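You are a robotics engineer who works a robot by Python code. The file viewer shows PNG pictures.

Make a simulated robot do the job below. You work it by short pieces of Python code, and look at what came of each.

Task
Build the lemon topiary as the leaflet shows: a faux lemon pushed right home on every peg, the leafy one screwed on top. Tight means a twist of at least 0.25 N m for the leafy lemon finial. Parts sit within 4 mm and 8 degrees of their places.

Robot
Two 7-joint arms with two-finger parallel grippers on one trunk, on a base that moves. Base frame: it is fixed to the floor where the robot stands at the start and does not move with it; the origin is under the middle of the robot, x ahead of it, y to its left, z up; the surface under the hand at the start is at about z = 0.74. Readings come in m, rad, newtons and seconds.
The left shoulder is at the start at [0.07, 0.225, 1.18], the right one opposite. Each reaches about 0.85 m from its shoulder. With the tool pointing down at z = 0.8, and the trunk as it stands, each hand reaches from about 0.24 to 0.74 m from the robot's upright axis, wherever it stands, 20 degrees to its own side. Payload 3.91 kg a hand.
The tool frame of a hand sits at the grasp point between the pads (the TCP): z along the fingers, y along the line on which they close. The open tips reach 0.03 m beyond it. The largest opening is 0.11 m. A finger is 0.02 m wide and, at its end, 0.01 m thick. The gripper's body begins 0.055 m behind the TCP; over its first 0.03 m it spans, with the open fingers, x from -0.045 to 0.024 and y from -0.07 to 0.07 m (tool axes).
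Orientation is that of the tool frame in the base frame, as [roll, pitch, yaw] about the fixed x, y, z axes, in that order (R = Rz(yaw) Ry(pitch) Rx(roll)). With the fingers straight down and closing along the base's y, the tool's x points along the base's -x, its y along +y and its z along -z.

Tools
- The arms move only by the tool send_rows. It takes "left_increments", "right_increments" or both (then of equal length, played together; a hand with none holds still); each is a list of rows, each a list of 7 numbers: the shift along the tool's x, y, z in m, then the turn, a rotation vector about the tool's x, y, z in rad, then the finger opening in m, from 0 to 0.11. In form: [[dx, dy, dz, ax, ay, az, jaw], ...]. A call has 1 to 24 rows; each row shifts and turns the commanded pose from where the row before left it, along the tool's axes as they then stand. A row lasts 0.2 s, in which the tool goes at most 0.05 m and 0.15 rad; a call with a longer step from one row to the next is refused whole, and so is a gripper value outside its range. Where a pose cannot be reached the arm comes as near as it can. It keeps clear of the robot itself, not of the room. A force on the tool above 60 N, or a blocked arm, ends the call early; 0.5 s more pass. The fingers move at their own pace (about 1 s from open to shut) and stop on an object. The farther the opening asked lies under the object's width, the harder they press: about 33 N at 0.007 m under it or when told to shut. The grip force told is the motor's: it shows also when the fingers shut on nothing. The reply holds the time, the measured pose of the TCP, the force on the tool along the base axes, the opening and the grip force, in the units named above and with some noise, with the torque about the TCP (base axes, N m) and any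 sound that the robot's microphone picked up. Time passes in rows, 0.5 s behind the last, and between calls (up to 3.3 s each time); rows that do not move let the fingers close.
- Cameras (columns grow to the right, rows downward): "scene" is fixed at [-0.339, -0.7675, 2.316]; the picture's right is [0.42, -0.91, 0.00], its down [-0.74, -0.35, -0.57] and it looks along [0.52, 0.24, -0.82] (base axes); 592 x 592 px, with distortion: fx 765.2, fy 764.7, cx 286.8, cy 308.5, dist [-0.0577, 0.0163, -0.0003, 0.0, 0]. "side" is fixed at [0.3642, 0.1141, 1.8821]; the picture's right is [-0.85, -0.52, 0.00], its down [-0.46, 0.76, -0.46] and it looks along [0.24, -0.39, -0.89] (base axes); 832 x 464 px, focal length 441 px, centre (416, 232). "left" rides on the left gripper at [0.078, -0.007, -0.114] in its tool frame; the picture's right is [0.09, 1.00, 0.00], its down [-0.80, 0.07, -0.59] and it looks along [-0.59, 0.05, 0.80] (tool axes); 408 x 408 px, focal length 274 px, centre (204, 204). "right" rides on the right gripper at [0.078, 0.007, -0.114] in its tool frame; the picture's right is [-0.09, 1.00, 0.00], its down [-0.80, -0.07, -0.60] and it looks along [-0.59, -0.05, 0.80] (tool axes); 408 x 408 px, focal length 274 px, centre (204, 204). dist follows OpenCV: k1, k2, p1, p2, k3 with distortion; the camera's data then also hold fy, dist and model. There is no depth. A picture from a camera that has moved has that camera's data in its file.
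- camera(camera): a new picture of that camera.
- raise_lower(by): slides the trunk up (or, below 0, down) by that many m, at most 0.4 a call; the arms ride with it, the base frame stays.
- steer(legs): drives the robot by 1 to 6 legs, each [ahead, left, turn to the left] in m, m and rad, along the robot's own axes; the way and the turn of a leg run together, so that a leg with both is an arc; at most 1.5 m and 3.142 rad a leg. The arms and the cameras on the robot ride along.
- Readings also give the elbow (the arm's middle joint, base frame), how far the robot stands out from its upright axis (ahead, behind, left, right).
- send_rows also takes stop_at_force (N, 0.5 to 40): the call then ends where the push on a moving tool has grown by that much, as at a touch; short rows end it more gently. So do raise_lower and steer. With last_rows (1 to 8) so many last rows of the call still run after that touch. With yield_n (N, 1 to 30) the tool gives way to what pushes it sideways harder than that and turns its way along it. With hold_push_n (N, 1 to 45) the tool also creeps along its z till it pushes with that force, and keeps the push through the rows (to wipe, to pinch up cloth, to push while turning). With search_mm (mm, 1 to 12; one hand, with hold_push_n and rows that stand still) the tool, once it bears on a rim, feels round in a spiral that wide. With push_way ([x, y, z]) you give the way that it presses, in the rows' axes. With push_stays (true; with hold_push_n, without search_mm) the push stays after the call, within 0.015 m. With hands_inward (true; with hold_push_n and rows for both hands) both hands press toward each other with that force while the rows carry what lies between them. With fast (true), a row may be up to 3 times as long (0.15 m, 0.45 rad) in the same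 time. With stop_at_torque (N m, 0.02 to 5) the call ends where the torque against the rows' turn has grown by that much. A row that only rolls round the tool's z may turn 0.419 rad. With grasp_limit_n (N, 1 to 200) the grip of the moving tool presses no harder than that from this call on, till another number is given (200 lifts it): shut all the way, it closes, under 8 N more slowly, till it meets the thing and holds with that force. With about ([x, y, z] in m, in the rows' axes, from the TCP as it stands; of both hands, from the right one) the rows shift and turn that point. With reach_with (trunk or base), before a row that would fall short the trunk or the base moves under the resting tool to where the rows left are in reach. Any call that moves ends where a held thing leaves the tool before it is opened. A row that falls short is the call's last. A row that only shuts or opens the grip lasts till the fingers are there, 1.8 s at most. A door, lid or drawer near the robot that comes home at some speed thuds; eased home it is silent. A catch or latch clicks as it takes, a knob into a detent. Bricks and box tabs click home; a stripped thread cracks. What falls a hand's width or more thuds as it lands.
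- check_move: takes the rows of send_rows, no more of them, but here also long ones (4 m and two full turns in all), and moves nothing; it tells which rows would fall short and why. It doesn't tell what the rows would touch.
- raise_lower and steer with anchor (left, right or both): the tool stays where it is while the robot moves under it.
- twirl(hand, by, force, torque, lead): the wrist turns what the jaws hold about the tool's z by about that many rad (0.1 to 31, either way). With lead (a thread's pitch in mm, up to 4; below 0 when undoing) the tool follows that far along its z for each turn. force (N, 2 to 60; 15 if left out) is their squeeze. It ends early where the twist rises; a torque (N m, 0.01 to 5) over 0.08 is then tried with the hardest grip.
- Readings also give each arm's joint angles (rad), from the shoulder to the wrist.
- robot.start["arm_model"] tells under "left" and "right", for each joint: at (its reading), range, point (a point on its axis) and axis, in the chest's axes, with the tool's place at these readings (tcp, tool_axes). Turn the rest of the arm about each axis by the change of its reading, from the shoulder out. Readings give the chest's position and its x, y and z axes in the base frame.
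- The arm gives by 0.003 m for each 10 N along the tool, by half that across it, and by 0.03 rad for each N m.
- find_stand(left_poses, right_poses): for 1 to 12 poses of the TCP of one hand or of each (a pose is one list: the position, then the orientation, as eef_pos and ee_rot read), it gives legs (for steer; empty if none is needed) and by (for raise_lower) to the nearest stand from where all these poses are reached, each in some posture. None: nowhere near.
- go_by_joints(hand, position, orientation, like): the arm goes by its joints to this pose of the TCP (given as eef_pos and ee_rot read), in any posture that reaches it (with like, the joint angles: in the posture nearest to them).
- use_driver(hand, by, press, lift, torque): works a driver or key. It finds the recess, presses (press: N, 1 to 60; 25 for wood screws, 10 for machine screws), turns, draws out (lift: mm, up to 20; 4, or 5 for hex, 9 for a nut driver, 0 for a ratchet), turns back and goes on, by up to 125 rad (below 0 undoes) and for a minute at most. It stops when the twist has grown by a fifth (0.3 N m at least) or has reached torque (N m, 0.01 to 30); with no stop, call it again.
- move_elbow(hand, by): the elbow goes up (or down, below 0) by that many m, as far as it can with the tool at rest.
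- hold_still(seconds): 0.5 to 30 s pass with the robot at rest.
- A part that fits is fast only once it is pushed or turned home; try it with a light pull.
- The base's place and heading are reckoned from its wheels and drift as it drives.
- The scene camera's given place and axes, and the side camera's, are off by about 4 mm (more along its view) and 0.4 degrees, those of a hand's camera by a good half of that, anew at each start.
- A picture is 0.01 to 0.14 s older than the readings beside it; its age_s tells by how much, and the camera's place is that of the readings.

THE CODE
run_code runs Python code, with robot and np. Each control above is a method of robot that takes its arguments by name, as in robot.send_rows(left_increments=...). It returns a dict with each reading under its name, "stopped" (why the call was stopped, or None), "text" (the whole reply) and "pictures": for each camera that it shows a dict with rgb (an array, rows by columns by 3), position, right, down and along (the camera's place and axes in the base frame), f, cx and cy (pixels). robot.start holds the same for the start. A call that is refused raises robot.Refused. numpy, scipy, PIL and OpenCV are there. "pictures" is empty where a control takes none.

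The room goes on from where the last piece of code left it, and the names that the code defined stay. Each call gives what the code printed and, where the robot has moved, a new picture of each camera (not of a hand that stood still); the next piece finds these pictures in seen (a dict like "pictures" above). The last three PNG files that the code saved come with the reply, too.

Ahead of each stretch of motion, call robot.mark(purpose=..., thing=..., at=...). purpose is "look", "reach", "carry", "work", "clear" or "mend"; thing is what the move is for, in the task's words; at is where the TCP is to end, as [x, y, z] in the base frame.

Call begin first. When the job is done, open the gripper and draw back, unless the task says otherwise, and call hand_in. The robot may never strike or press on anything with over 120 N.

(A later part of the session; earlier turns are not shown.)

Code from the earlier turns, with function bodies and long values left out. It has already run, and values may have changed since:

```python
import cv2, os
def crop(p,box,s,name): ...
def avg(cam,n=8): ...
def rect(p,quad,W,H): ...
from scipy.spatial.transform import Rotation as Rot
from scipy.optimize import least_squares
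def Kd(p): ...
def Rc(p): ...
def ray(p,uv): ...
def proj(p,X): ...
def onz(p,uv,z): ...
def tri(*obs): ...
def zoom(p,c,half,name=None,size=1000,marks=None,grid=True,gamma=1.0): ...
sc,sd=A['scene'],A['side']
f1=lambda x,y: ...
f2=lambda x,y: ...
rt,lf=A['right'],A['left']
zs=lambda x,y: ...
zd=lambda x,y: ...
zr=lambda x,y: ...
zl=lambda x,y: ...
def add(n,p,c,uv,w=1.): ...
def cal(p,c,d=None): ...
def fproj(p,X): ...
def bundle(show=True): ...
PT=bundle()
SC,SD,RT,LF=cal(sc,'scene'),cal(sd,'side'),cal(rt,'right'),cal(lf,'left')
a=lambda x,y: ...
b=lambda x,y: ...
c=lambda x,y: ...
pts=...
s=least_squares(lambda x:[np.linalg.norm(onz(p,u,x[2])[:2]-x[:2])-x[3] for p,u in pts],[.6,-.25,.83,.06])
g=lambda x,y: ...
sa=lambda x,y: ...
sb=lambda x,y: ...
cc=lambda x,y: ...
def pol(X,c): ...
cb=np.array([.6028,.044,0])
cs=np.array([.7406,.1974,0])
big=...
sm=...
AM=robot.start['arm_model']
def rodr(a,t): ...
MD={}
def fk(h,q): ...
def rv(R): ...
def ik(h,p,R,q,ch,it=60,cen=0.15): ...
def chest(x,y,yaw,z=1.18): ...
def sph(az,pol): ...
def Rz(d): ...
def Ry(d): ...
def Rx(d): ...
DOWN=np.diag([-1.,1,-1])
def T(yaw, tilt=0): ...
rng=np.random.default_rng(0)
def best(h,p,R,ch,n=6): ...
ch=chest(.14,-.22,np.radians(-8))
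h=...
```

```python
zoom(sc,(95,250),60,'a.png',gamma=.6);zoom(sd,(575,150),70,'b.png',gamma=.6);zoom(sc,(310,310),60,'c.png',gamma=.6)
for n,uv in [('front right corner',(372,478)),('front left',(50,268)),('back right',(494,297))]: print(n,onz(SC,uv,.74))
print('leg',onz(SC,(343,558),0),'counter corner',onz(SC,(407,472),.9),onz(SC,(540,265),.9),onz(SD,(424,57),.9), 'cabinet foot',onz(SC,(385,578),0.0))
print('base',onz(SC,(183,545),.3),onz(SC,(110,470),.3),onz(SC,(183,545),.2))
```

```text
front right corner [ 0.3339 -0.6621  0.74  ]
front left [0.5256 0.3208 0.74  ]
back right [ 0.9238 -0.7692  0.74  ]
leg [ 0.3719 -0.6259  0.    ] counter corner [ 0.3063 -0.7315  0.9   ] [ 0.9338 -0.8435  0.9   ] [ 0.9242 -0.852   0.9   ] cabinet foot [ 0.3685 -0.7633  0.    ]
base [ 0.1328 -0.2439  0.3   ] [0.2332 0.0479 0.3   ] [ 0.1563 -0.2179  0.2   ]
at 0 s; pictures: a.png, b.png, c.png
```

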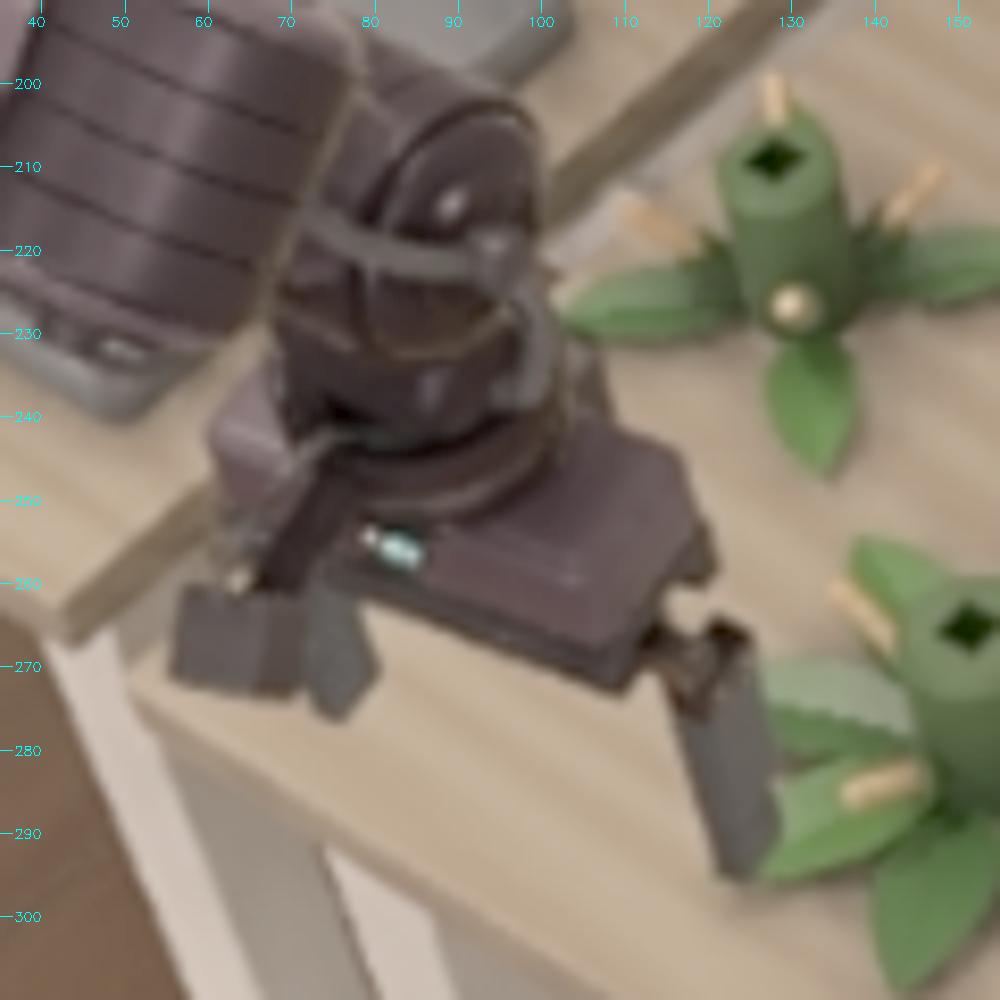

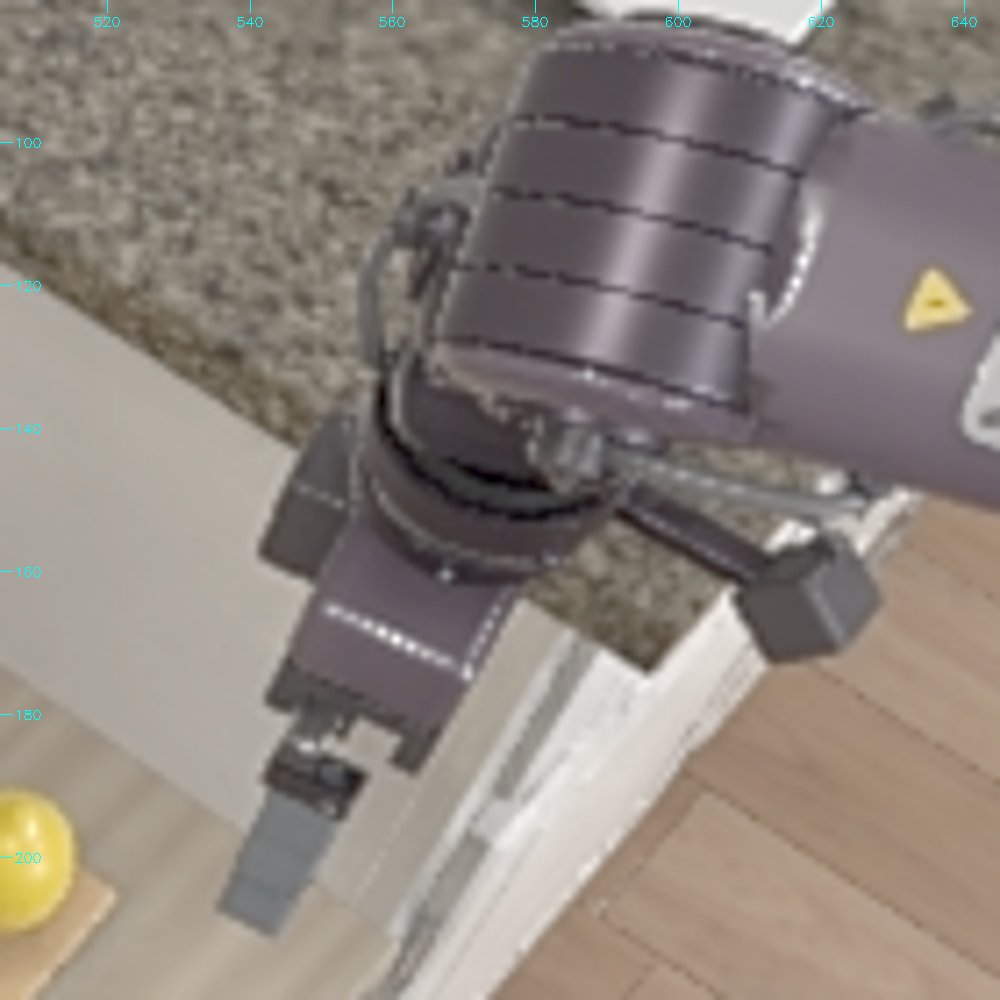

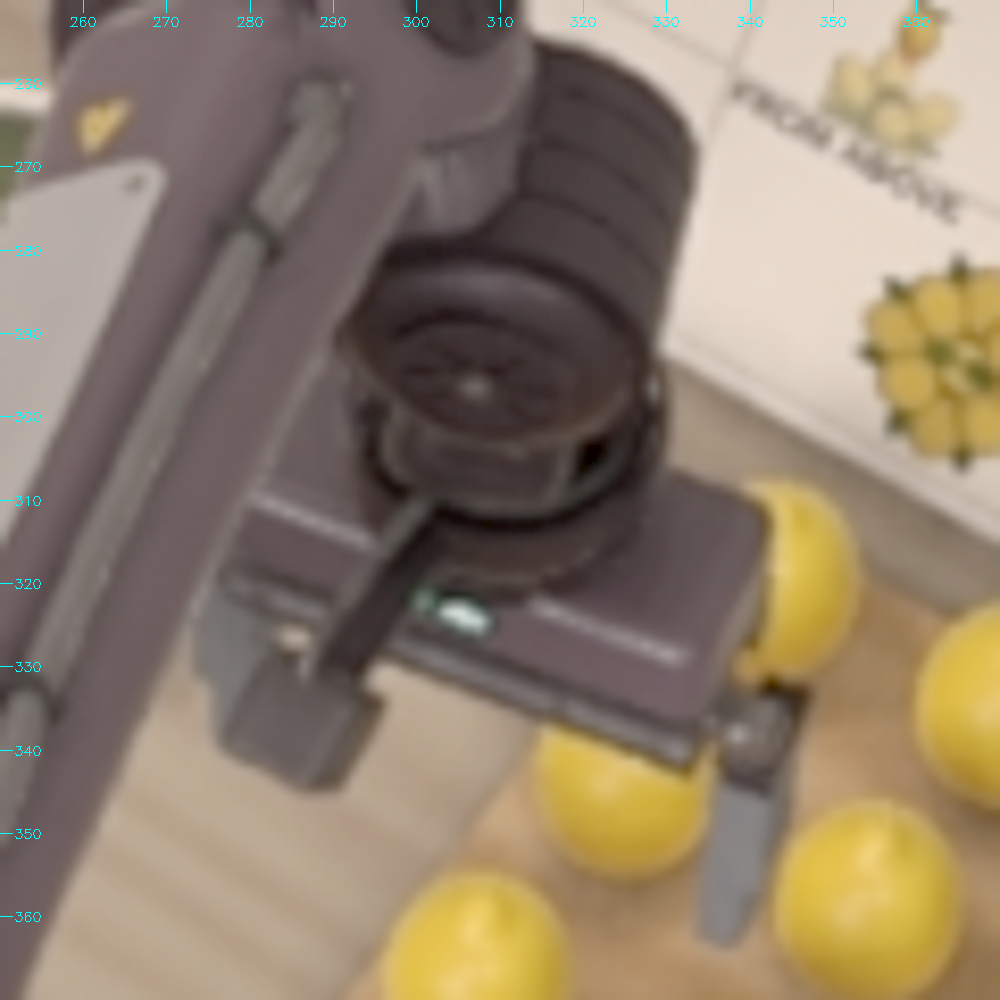

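```python
def bfk(h,Q):
    m=MD[h]; N=len(Q); R=np.tile(np.eye(3),(N,1,1)); t=np.zeros((N,3)); pts=[];axs=[]
    for i in range(7):
        a=m['ax'][i]; K=np.array([[0,-a[2],a[1]],[a[2],0,-a[0]],[-a[1],a[0],0]]); th=(Q[:,i]-m['q0'][i])[:,None,None]
        pts.append(R@m['pt'][i]+t); axs.append(R@a)
        Ri=np.eye(3)+np.sin(th)*K+(1-np.cos(th))*(K@K); t=t+np.einsum('nij,nj->ni',R,m['pt'][i]-Ri@m['pt'][i]); R=R@Ri
    return R@m['tcp']+t,R@m['R'],np.stack(pts,1),np.stack(axs,1)
def bik(h,Pp,Rr,Q,ch,it=50):
    m=MD[h]; cp,cR=ch; p=(Pp-cp)@cR; R=cR.T@Rr; Q=Q.copy(); mid=(m['lo']+m['hi'])/2; hr=(m['hi']-m['lo'])/2
    for k in range(it+1):
        t,Rt,pts,axs=bfk(h,Q); e=np.c_[p-t,.3*Rot.from_matrix(R@Rt.transpose(0,2,1)).as_rotvec()]
        if k==it: break
        J=np.concatenate([np.cross(axs,t[:,None]-pts),.3*axs],2).transpose(0,2,1); u=(Q-mid)/hr
        JW=J/(1+20*u**8)[:,None,:]; Ji=JW.transpose(0,2,1)@np.linalg.inv(JW@J.transpose(0,2,1)+3e-5*np.eye(6))
        z=-.25*u**5*(k<it-8); dq=np.einsum('nij,nj->ni',Ji,e-np.einsum('nij,nj->ni',J,z))+z
        dq*=np.minimum(1,.4/(np.abs(dq).max(1)+1e-9))[:,None]; Q=np.clip(Q+dq,m['lo'],m['hi'])
    return Q,np.linalg.norm(e,axis=1),np.minimum(Q-m['lo'],m['hi']-Q).min(1),pts@cR.T+cp
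SEEDS={'right':np.array([[.02,2.2,0,1.75,-1.2,.6,1.7],[-.4,.6,-.4,2,.5,-.8,0],[1,1.2,-1.3,1.6,-.5,0,1.0],[1.8,.9,-1.7,1.5,-1,.3,-2],[.3,1.2,-.6,1.7,-.8,0,-1.]])}
SEEDS['left']=SEEDS['right'].copy()
def solve(h,poses,ch):
    S=SEEDS[h]; n=len(S); Pp=np.repeat([p for p,_ in poses],n,0); Rr=np.repeat([R for _,R in poses],n,0)
    Q,e,mg,pts=bik(h,Pp,Rr,np.tile(S,(len(poses),1)),ch)
    mg=np.where(e<.002,mg,-e*10).reshape(-1,n); i=mg.argmax(1); j=np.arange(len(poses))*n+i
    return mg.max(1),Q[j],pts[j]
# hand as spheres in tool axes
def handpts(op):
    L=[]
    for s in(-1,1):
        for z in np.arange(-.05,.026,.0125):
            for x in(-.005,.005): L.append((x,s*(op/2+.006),z,.007 if z>-.005 else .01))
    for y in np.arange(-.05,.051,.025):
        for z in(-.075,-.095): L.append((0,y,z,.025))
    L+=[(-.027,0,-.075,.02),(-.027,0,-.1,.02),(0,0,-.13,.038),(0,0,-.16,.038),(0,0,-.19,.05),(.085,0,-.124,.022),(.05,0,-.125,.012)]
    return np.array(L)
C0=np.array([.6285,-.2136,0]); ZC=.90; YAW=-10
def peg(tier,k):
    az=YAW+90*k+45*tier; pl=(55,42)[tier]; d=sph(az,pl)
    return C0+sph(az,90)*(.034,.031)[tier]+[0,0,ZC+(.032,.102)[tier]],d
def topiary(tier,skip):
    L=[(*(C0+[0,0,z]),.012) for z in np.arange(.84,ZC+.145,.01)]+[(*(C0+[0,0,ZC+z]),.024) for z in np.arange(.01,.06+.068*tier,.01)]
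    for t in range(tier+1):
        for k in range(4):
            if (t,k)!=skip:
                r,d=peg(t,k); L+=[(*(r+d*.027),.027),(*(r+d*.037),.026),(*(r+d*.06),.008)]
    for k in range(8):
        for r in(.05,.07,.088): L.append((*(C0+sph(YAW+22.5+45*k,90)*r+[0,0,ZC+.008]),.01))
    if tier:
        for k in range(4):
            for r in(.045,.06,.075): L.append((*(C0+sph(YAW+45+90*k,90)*r+[0,0,ZC+.076]),.008))
    for k in range(24): L.append((*(C0+sph(15*k,90)*.064+[0,0,.838]),.01))
    return np.array(L)
LA=PT['Lf'];LU=PT['Ltl']-PT['Ltr'];LV=PT['Ltr']-PT['Lf']
def leafd(X):
    d=X-LA; u=np.clip(d@LU/(LU@LU),0,1); v=np.clip(d@LV/(LV@LV),0,1); return np.linalg.norm(d-u[:,None]*LU-v[:,None]*LV,axis=1)
def clear(p,R,op,obs):
    H=handpts(op); X=H[:,:3]@R.T+p
    c=(np.linalg.norm(X[:,None]-obs[None,:,:3],axis=2)-H[:,3:4]-obs[None,:,3]).min()
    return min(c,(leafd(X)-H[:,3]).min(),(X[:,2]-H[:,3]-.75).min())
def align(d,az):  # frame whose z is the lemon's axis
    return Rz(az)@Ry(np.degrees(np.arccos(d[2])))
def pegpose(t,k,beta,roll,out=0):
    r,d=peg(t,k); return r+d*(.031+out),align(d,YAW+90*k+45*t)@T(roll,beta)
cands=[]
for t in(0,1):
    for k in range(4):
        obs=topiary(t,(t,k))
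        for beta in(0,20,35,50):
            for roll in range(-180,180,20):
                c=min(clear(*pegpose(t,k,beta,roll,o),.064,obs) for o in(0,.045))
                if c>.002: cands.append((t,k,beta,roll,c))
print(len(cands))
import time
for st in [(.14,-.22,-8,1.18),(.14,-.22,-8,1.33),(.14,-.30,10,1.3),(.2,-.25,-8,1.4)]:
    t0=time.time(); ch=chest(st[0],st[1],np.radians(st[2]),st[3])
    mg,Q,pts=solve('right',[pegpose(*c[:4],.02) for c in cands],ch)
    print(st,round(time.time()-t0))
    for t in(0,1):
        for k in range(4):
            s=''
            for beta in(0,20,35,50):
                I=[i for i,c in enumerate(cands) if c[:3]==(t,k,beta)]
                if I:
                    i=max(I,key=lambda i:mg[i]); s+=' | b%d roll %4d mg %5.2f cl %2.0f'%(beta,cands[i][3],mg[i],cands[i][4]*1000)
            print(t,YAW+90*k+45*t,s)
```

```text
91
(0.14, -0.22, -8, 1.18) 0
0 -10  | b0 roll -160 mg -0.83 cl  2 | b20 roll    0 mg -0.62 cl 10 | b35 roll    0 mg -0.74 cl  5 | b50 roll    0 mg  0.03 cl  3
0 80  | b0 roll -180 mg -1.75 cl  7 | b20 roll    0 mg -1.42 cl 10 | b35 roll    0 mg -0.95 cl  5 | b50 roll    0 mg -0.53 cl  3
0 170  | b0 roll -180 mg  0.12 cl  7 | b20 roll -160 mg  0.22 cl  2 | b35 roll -160 mg  0.41 cl  3 | b50 roll -160 mg  0.53 cl  3
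0 260  | b0 roll  -20 mg  0.69 cl  2 | b20 roll -160 mg  0.81 cl  2 | b35 roll -160 mg  0.95 cl  3 | b50 roll -180 mg  0.93 cl  5
1 35  | b20 roll    0 mg -1.01 cl  9 | b35 roll   20 mg -0.08 cl  3 | b50 roll   20 mg  0.25 cl  6
1 125  | b20 roll    0 mg -0.25 cl  9 | b35 roll  -20 mg  0.25 cl  3 | b50 roll  -20 mg  0.42 cl  6
1 215  | b20 roll    0 mg  0.40 cl  9 | b35 roll  -20 mg  0.39 cl  3 | b50 roll  -20 mg  0.34 cl  6
1 305  | b20 roll    0 mg  0.32 cl  9 | b35 roll   20 mg  0.35 cl  3 | b50 roll   20 mg  0.41 cl  6
(0.14, -0.22, -8, 1.33) 0
0 -10  | b0 roll    0 mg -1.10 cl  7 | b20 roll    0 mg -0.49 cl 10 | b35 roll    0 mg -0.18 cl  5 | b50 roll    0 mg  0.05 cl  3
0 80  | b0 roll  -20 mg -2.34 cl  2 | b20 roll    0 mg -1.39 cl 10 | b35 roll    0 mg -0.86 cl  5 | b50 roll    0 mg -0.27 cl  3
0 170  | b0 roll -180 mg  0.36 cl  7 | b20 roll    0 mg  0.39 cl 10 | b35 roll -160 mg  0.44 cl  3 | b50 roll -160 mg  0.45 cl  3
0 260  | b0 roll  -20 mg  0.91 cl  2 | b20 roll  160 mg  0.98 cl  2 | b35 roll  160 mg  1.06 cl  3 | b50 roll  160 mg  1.01 cl  3
1 35  | b20 roll    0 mg -1.15 cl  9 | b35 roll  -20 mg -0.24 cl  3 | b50 roll   20 mg  0.26 cl  6
1 125  | b20 roll    0 mg -0.19 cl  9 | b35 roll  -20 mg  0.23 cl  3 | b50 roll  -20 mg  0.40 cl  6
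1 215  | b20 roll    0 mg  0.40 cl  9 | b35 roll  -20 mg  0.39 cl  3 | b50 roll  -20 mg  0.34 cl  6
1 305  | b20 roll    0 mg  0.32 cl  9 | b35 roll    0 mg  0.38 cl 13 | b50 roll   20 mg  0.37 cl  6
(0.14, -0.3, 10, 1.3) 0
0 -10  | b0 roll   20 mg -0.47 cl  2 | b20 roll    0 mg  0.08 cl 10 | b35 roll    0 mg  0.02 cl  5 | b50 roll    0 mg  0.11 cl  3
0 80  | b0 roll -180 mg -1.08 cl  7 | b20 roll    0 mg -0.83 cl 10 | b35 roll    0 mg  0.01 cl  5 | b50 roll    0 mg  0.10 cl  3
0 170  | b0 roll -180 mg  0.13 cl  7 | b20 roll -160 mg  0.20 cl  2 | b35 roll -160 mg  0.29 cl  3 | b50 roll -160 mg  0.32 cl  3
0 260  | b0 roll -180 mg  0.66 cl  7 | b20 roll -160 mg  0.82 cl  2 | b35 roll -160 mg  0.99 cl  3 | b50 roll -180 mg  1.06 cl  5
1 35  | b20 roll    0 mg -0.59 cl  9 | b35 roll   20 mg  0.23 cl  3 | b50 roll   20 mg  0.35 cl  6
1 125  | b20 roll    0 mg  0.02 cl  9 | b35 roll  -20 mg  0.30 cl  3 | b50 roll  -20 mg  0.39 cl  6
1 215  | b20 roll    0 mg  0.36 cl  9 | b35 roll  -20 mg  0.38 cl  3 | b50 roll  -20 mg  0.34 cl  6
1 305  | b20 roll    0 mg  0.48 cl  9 | b35 roll   20 mg  0.41 cl  3 | b50 roll   20 mg  0.37 cl  6
(0.2, -0.25, -8, 1.4) 0
0 -10  | b0 roll    0 mg -0.85 cl  7 | b20 roll    0 mg -0.49 cl 10 | b35 roll    0 mg -0.13 cl  5 | b50 roll    0 mg  0.07 cl  3
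0 80  | b0 roll -180 mg -2.55 cl  7 | b20 roll    0 mg -1.17 cl 10 | b35 roll    0 mg -0.92 cl  5 | b50 roll    0 mg -0.07 cl  3
0 170  | b0 roll -180 mg  0.33 cl  7 | b20 roll    0 mg  0.44 cl 10 | b35 roll    0 mg  0.42 cl  5 | b50 roll    0 mg  0.30 cl  3
0 260  | b0 roll  -20 mg  0.91 cl  2 | b20 roll -180 mg  1.04 cl  4 | b35 roll  160 mg  1.04 cl  3 | b50 roll  160 mg  0.91 cl  3
1 35  | b20 roll    0 mg -1.03 cl  9 | b35 roll  -20 mg -0.04 cl  3 | b50 roll   20 mg  0.30 cl  6
1 125  | b20 roll    0 mg  0.03 cl  9 | b35 roll  -20 mg  0.24 cl  3 | b50 roll  -20 mg  0.39 cl  6
1 215  | b20 roll    0 mg  0.39 cl  9 | b35 roll  -20 mg  0.40 cl  3 | b50 roll  -20 mg  0.36 cl  6
1 305  | b20 roll    0 mg  0.42 cl  9 | b35 roll    0 mg  0.41 cl 13 | b50 roll   20 mg  0.44 cl  6
at 0 s; pictures: none, as the robot has not moved
```

```python
G=.012
def pegpose(t,k,beta,roll,out=0):
    r,d=peg(t,k); R=align(d,YAW+90*k+45*t)@T(roll,beta); return r+d*(.031+out)-R[:,2]*G,R
cands=[]
for t in(0,1):
    for k in range(4):
        obs=topiary(t,(t,k))
        for beta in(0,25,40,50):
            for roll in range(-180,180,20):
                c=min(clear(*pegpose(t,k,beta,roll,o),.064,obs) for o in(0,.045))
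                if c>.006: cands.append((t,k,beta,roll,c))
print(len(cands))
hard=[c for c in cands if (c[0],c[1]) in((0,0),(0,1),(1,0),(1,1)) and c[2]>0 and abs(c[3])<=60]
extraR=[((.763,-.667,.96),T(-15,25)),((.6285,-.2136,1.07),T(-10,25)),((.6285,-.2136,1.10),T(0,0)),((.643,-.61,.80),T(70,0)),((.643,-.61,.80),T(-10,0)),((.5,-.43,.795),T(-10,50)),((.485,-.587,.795),T(-10,50))]
extraL=[((.603,.044,.8),T(35,45)),((.603,.044,.8),T(-55,45)),((.74,.197,.8),T(-10,30)),((.6285,-.2136,1.13),T(-55,45)),((.6285,-.2136,1.13),T(-10,30)),((.63,-.15,.86),T(-85,65))]
rows=[]
t0=time.time()
for x in(.12,.19):
  for y in(-.2,-.28,-.36):
    for yaw in(-8,8,24):
      for z in(1.2,1.38):
        ch=chest(x,y,np.radians(yaw),z)
        mg,_,_=solve('right',[pegpose(*c[:4],.02) for c in hard]+[(np.array(p),R) for p,R in extraR],ch)
        ml,_,_=solve('left',[(np.array(p),R) for p,R in extraL],ch)
        h=[max(mg[i] for i,c in enumerate(hard) if c[:2]==tk) for tk in((0,0),(0,1),(1,0),(1,1))]
        print((x,y,yaw,z),np.round(h,2),np.round(mg[len(hard):],2),np.round(ml,2))
print(time.time()-t0)
```

```text
77
(0.12, -0.2, -8, 1.2) [-0.02 -0.4   0.25  0.41] [0.53 0.19 0.16 0.29 0.28 0.38 0.41] [0.49 0.7  0.76 0.45 0.02 0.87]
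(0.12, -0.2, -8, 1.38) [ 0.07 -0.16  0.23  0.4 ] [0.69 0.31 0.17 0.41 0.42 0.83 0.97] [0.87 1.21 0.66 0.49 0.25 0.97]
(0.12, -0.2, 8, 1.2) [0.13 0.24 0.31 0.36] [0.36 0.17 0.13 0.3  0.29 0.28 0.37] [0.59 0.84 0.63 0.51 0.17 0.74]
(0.12, -0.2, 8, 1.38) [0.23 0.24 0.36 0.39] [0.77 0.24 0.14 0.53 0.75 0.72 0.76] [ 0.79  0.97 -0.08  0.6   0.32  0.51]
(0.12, -0.2, 24, 1.2) [0.1  0.21 0.24 0.26] [0.49 0.18 0.03 0.58 0.48 0.17 0.2 ] [0.66 0.68 0.46 0.51 0.17 0.52]
(0.12, -0.2, 24, 1.38) [0.18 0.27 0.36 0.36] [0.88 0.22 0.02 0.71 0.65 0.45 0.45] [ 0.5   0.51 -0.64  0.51  0.18 -0.45]
(0.12, -0.28, -8, 1.2) [-0.75 -1.6   0.01  0.27] [ 0.42  0.05 -0.05  0.29  0.28  0.46  0.35] [0.52 0.8  0.76 0.38 0.12 0.91]
(0.12, -0.28, -8, 1.38) [-0.87 -1.59 -0.29  0.26] [0.74 0.23 0.06 0.49 0.54 0.7  0.87] [1.04 1.06 0.26 0.42 0.26 0.92]
(0.12, -0.28, 8, 1.2) [0.11 0.09 0.32 0.38] [0.31 0.26 0.11 0.29 0.28 0.32 0.28] [0.69 0.8  0.63 0.51 0.21 0.7 ]
(0.12, -0.28, 8, 1.38) [0.23 0.08 0.36 0.39] [0.78 0.26 0.11 0.51 0.69 0.64 0.73] [ 0.95  0.79 -0.41  0.61  0.31  0.47]
(0.12, -0.28, 24, 1.2) [0.1  0.22 0.28 0.32] [0.41 0.25 0.   0.55 0.35 0.23 0.08] [0.8  0.64 0.25 0.55 0.26 0.62]
(0.12, -0.28, 24, 1.38) [0.18 0.26 0.37 0.37] [0.79 0.28 0.01 0.68 0.61 0.48 0.43] [ 0.64  0.28 -0.87  0.6   0.29 -0.44]
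(0.12, -0.36, -8, 1.2) [-1.34 -2.49 -1.15 -0.1 ] [ 0.38 -0.6  -1.07  0.3   0.26  0.47  0.36] [0.54 0.99 0.7  0.38 0.26 0.87]
(0.12, -0.36, -8, 1.38) [-1.79 -2.64 -1.5  -0.16] [ 0.66  0.02 -1.36  0.53  0.52  0.53  0.85] [ 1.14  0.8  -0.89  0.41  0.27  0.77]
(0.12, -0.36, 8, 1.2) [ 0.01 -0.93  0.22  0.37] [0.28 0.14 0.09 0.3  0.26 0.37 0.26] [0.71 0.73 0.46 0.5  0.25 0.64]
(0.12, -0.36, 8, 1.38) [ 0.07 -0.92  0.19  0.37] [0.68 0.25 0.1  0.55 0.61 0.52 0.67] [ 1.08  0.45 -0.88  0.62  0.3   0.35]
(0.12, -0.36, 24, 1.2) [0.08 0.19 0.3  0.35] [0.33 0.3  0.08 0.3  0.28 0.32 0.16] [ 0.93  0.59 -0.54  0.54  0.3   0.6 ]
(0.12, -0.36, 24, 1.38) [0.26 0.18 0.37 0.38] [0.73 0.3  0.11 0.62 0.63 0.47 0.43] [ 0.73 -0.49 -1.93  0.59  0.34 -0.49]
(0.19, -0.2, -8, 1.2) [0.14 0.09 0.37 0.43] [0.34 0.28 0.15 0.3  0.29 0.27 0.32] [0.32 0.47 0.87 0.21 0.05 0.65]
(0.19, -0.2, -8, 1.38) [0.17 0.09 0.37 0.4 ] [0.72 0.24 0.1  0.53 0.66 0.78 0.79] [0.64 1.07 1.05 0.26 0.18 1.13]
(0.19, -0.2, 8, 1.2) [0.12 0.29 0.33 0.37] [0.52 0.33 0.05 0.3  0.3  0.2  0.31] [0.48 0.66 0.67 0.45 0.06 0.8 ]
(0.19, -0.2, 8, 1.38) [0.16 0.27 0.38 0.38] [0.7  0.33 0.05 0.6  0.63 0.51 0.54] [0.69 1.13 0.75 0.49 0.24 0.83]
(0.19, -0.2, 24, 1.2) [0.09 0.24 0.26 0.26] [ 0.51  0.15 -0.07  0.69  0.61  0.08 -0.42] [0.58 0.72 0.6  0.53 0.17 0.68]
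(0.19, -0.2, 24, 1.38) [0.17 0.27 0.36 0.31] [0.85 0.19 0.   0.89 0.84 0.35 0.31] [ 0.65  0.87 -0.04  0.59  0.21  0.38]
(0.19, -0.28, -8, 1.2) [ 0.03 -0.97  0.23  0.33] [0.3  0.14 0.09 0.3  0.28 0.33 0.25] [ 0.35  0.61  0.93  0.13 -0.22  0.68]
(0.19, -0.28, -8, 1.38) [-0.09 -0.76  0.2   0.3 ] [0.65 0.22 0.09 0.55 0.6  0.66 0.8 ] [0.82 1.21 0.82 0.18 0.15 1.12]
(0.19, -0.28, 8, 1.2) [0.11 0.2  0.34 0.4 ] [0.5  0.39 0.21 0.29 0.28 0.25 0.21] [0.51 0.77 0.67 0.36 0.07 0.76]
(0.19, -0.28, 8, 1.38) [0.19 0.17 0.38 0.39] [0.69 0.33 0.17 0.57 0.63 0.5  0.5 ] [0.9  1.08 0.4  0.4  0.25 0.79]
(0.19, -0.28, 24, 1.2) [0.09 0.26 0.3  0.34] [ 0.43  0.25  0.12  0.58  0.51  0.19 -0.1 ] [0.65 0.68 0.6  0.54 0.22 0.64]
(0.19, -0.28, 24, 1.38) [0.15 0.27 0.37 0.35] [0.77 0.23 0.14 0.81 0.73 0.39 0.31] [ 0.81  0.77 -0.37  0.59  0.31  0.46]
(0.19, -0.36, -8, 1.2) [-1.15 -2.24 -0.32  0.07] [ 0.26 -0.34 -0.48  0.3   0.25  0.39  0.25] [0.37 0.8  0.91 0.13 0.11 0.78]
(0.19, -0.36, -8, 1.38) [-1.31 -2.23 -0.74  0.05] [ 0.73  0.12 -0.49  0.57  0.6   0.54  0.73] [1.   1.05 0.33 0.18 0.11 1.09]
(0.19, -0.36, 8, 1.2) [ 0.13 -0.64  0.34  0.38] [0.34 0.18 0.2  0.29 0.25 0.32 0.19] [0.51 0.87 0.64 0.34 0.22 0.69]
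(0.19, -0.36, 8, 1.38) [ 0.1  -0.4   0.36  0.37] [0.63 0.15 0.16 0.53 0.56 0.46 0.48] [ 1.09  0.86 -0.25  0.39  0.27  0.73]
(0.19, -0.36, 24, 1.2) [0.17 0.25 0.31 0.37] [0.32 0.29 0.23 0.38 0.37 0.24 0.07] [0.7  0.63 0.45 0.54 0.27 0.59]
(0.19, -0.36, 24, 1.38) [0.17 0.24 0.36 0.37] [0.66 0.26 0.23 0.72 0.56 0.4  0.33] [ 0.93  0.43 -1.18  0.6   0.3   0.36]
4.176314830780029
at 0 s; pictures: none, as the robot has not moved
```

```python
YAW=-10.7
FL=Rz(180)
PR=[pegpose(t,k,(48,42)[t],0,o) for t in(0,1) for k in range(4) for o in (0.04,)]+[(np.array(p),R) for p,R in [((.763,-.667,.965),T(YAW,10)),((.6285,-.2136,1.09),T(YAW,10)),((.6285,-.2136,1.10),T(0,0)),((.643,-.61,.80),T(0,0)),((.5,-.43,.795),T(-8,48)),((.485,-.587,.795),T(-8,48))]]
PL=[(np.array(p),R) for p,R in [((.595,.055,.81),T(YAW-45,31)@FL),((.73,.2,.81),T(YAW,31)@FL),((.62,-.2,1.14),T(YAW-45,31)@FL),((.62,-.2,1.14),T(YAW,31)@FL),((.62,-.2,1.14),T(YAW-90,31)@FL),((.73,.2,.81),T(YAW-90,31)@FL),((.6,-.15,.86),T(YAW-45,65)@FL)]]
res=[]
for x in(.12,.15,.18,.21):
  for y in(-.2,-.23,-.26,-.29):
    for yaw in(2,7,12,17):
      for z in(1.28,1.34,1.40):
        ch=chest(x,y,np.radians(yaw),z)
        mg,_,_=solve('right',PR,ch); ml,_,_=solve('left',PL,ch)
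        al=np.r_[mg,ml[[0,1,2,3,6]]]
        res.append((-np.log(np.exp(-al*15).sum())/15,(x,y,yaw,z),np.round(mg,2),np.round(ml,2)))
res.sort(key=lambda r:-r[0])
for r in res[:12]: print(round(r[0],3),*r[1:])
print([round(clear(*pegpose(t,k,(48,42)[t],0,o),.064,topiary(t,(t,k)))*1000) for t in(0,1) for k in range(4) for o in (0,.045)])
```

```text
0.08 (0.21, -0.29, 12, 1.4) [0.17 0.16 0.29 0.36 0.25 0.32 0.32 0.31 0.45 0.38 0.2  0.64 0.48 0.46] [ 0.65  0.41  0.43  0.35  0.51 -1.03  0.7 ]
0.079 (0.21, -0.26, 12, 1.4) [0.15 0.23 0.29 0.36 0.25 0.33 0.3  0.3  0.47 0.35 0.16 0.65 0.48 0.47] [ 0.66  0.59  0.46  0.36  0.52 -0.96  0.69]
0.075 (0.21, -0.26, 7, 1.4) [0.18 0.16 0.29 0.36 0.26 0.32 0.32 0.32 0.5  0.34 0.17 0.66 0.53 0.55] [ 0.67  0.73  0.38  0.34  0.5  -0.79  0.71]
0.068 (0.21, -0.26, 17, 1.4) [0.13 0.25 0.28 0.36 0.25 0.32 0.29 0.28 0.52 0.36 0.15 0.72 0.43 0.4 ] [ 0.65  0.38  0.5   0.38  0.55 -1.11  0.67]
0.068 (0.21, -0.23, 7, 1.4) [0.15 0.23 0.29 0.36 0.26 0.33 0.3  0.31 0.53 0.3  0.13 0.64 0.53 0.56] [ 0.69  0.83  0.42  0.34  0.51 -0.69  0.7 ]
0.066 (0.21, -0.29, 12, 1.28) [0.12 0.18 0.34 0.32 0.24 0.36 0.34 0.29 0.4  0.41 0.24 0.44 0.35 0.28] [ 0.67  0.91  0.38  0.31  0.47 -0.35  0.7 ]
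0.065 (0.21, -0.23, 2, 1.4) [0.18 0.15 0.29 0.36 0.26 0.33 0.32 0.33 0.56 0.29 0.14 0.68 0.6  0.67] [ 0.7   0.92  0.34  0.32  0.5  -0.58  0.71]
0.063 (0.21, -0.23, 7, 1.34) [0.12 0.24 0.31 0.33 0.26 0.35 0.31 0.29 0.35 0.33 0.15 0.55 0.45 0.47] [ 0.7   1.07  0.37  0.35  0.49 -0.28  0.68]
0.062 (0.18, -0.26, 12, 1.4) [0.18 0.22 0.29 0.37 0.26 0.32 0.3  0.31 0.53 0.28 0.11 0.65 0.53 0.54] [ 0.68  0.25  0.5   0.37  0.54 -1.06  0.71]
0.057 (0.21, -0.29, 17, 1.28) [0.1  0.26 0.33 0.3  0.23 0.35 0.3  0.26 0.43 0.38 0.23 0.53 0.31 0.21] [ 0.67  0.88  0.46  0.38  0.5  -0.5   0.71]
0.057 (0.21, -0.2, 2, 1.34) [0.14 0.23 0.31 0.33 0.27 0.35 0.31 0.31 0.35 0.28 0.12 0.56 0.52 0.6 ] [0.73 1.12 0.34 0.35 0.49 0.19 0.68]
0.057 (0.21, -0.23, 12, 1.4) [0.13 0.25 0.28 0.36 0.26 0.33 0.29 0.29 0.5  0.31 0.12 0.67 0.48 0.48] [ 0.68  0.71  0.49  0.36  0.53 -0.81  0.69]
[13, 39, 13, 39, 13, 39, 13, 39, 14, 47, 14, 47, 14, 47, 14, 47]
at 0 s; pictures: none, as the robot has not moved
```

```python
ST={}
def upd(r,show=True):
    global LAST; LAST=r
    for k,v in r.items():
        if k not in('pictures','text'): ST[k]=v
    if show: print(r['text'])
    return r
robot.mark(purpose='reach',thing='stem',at=[.763,-.667,.965])
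upd(robot.raise_lower(by=.2),False)
v=Rz(-4)@np.array([.199,-.249,0])
upd(robot.steer(legs=[[float(v[0]),float(v[1]),float(np.radians(8))]]))
```

```text
clock: 5.7
left_eef_pos: [0.5809, -0.2009, 1.2658]
left_ee_rot: [3.139, -0.003, -3.013]
left_wrist_force: [0.4, -0.1, 0.3]
left_wrist_torque: [-0.04, 0.02, 0.03]
left_opening: 0.11
left_finger_force: 0.2
left_joint angles: [2.339, 0.243, -1.841, 1.932, -1.223, 0.668, -3.005]
left_elbow: [0.4543, 0.0699, 1.5804]
right_eef_pos: [0.6493, -0.6694, 1.3084]
right_ee_rot: [3.139, -0.004, -3.012]
right_wrist_force: [0.3, -1.1, -1.0]
right_wrist_torque: [-0.03, 0.02, 0.0]
right_opening: 0.11
right_finger_force: 0.0
right_joint angles: [0.021, 2.26, 0.016, 1.745, -1.47, 0.684, 1.778]
right_elbow: [0.3515, -0.6826, 1.5698]
trunk travel left (down, up): [-0.873, 0.067]
robot x, y, heading: [0.2046, -0.2418, 0.13]
stands out: [0.431, 0.265, 0.337, 0.551]
chest position: [0.2114, -0.2469, 1.3769]
chest axes: [[0.9916, 0.129, -0.004], [-0.129, 0.9916, 0.0029], [0.0043, -0.0023, 1.0]]
at 6 s; pictures: scene, right, left, side
```

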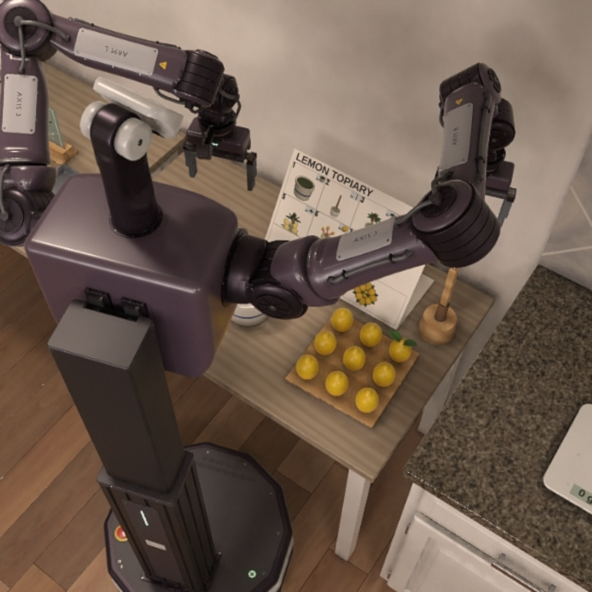

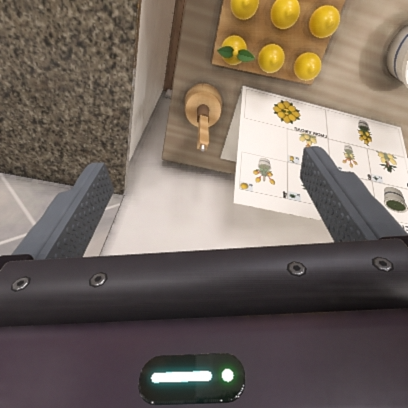

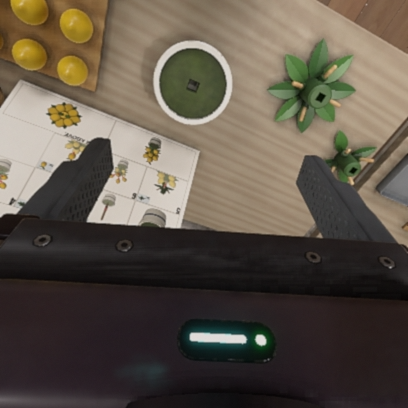

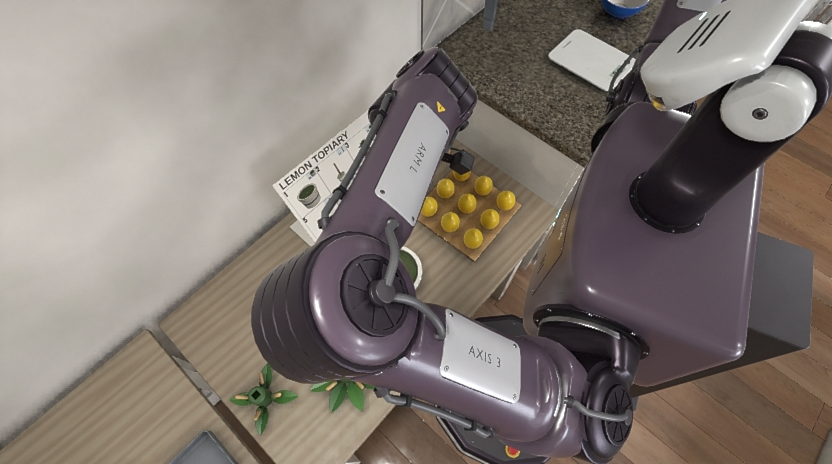

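```python
l1,r1=avg('left',8),avg('right',8)
zoom(l1,(193,83),50,'a.png'); zoom(l1,(325,110),80,'b.png',size=1200); zoom(r1,(250,85),85,'c.png',size=1190)
```

```text
at 6 s; pictures: a.png, b.png, c.png
```

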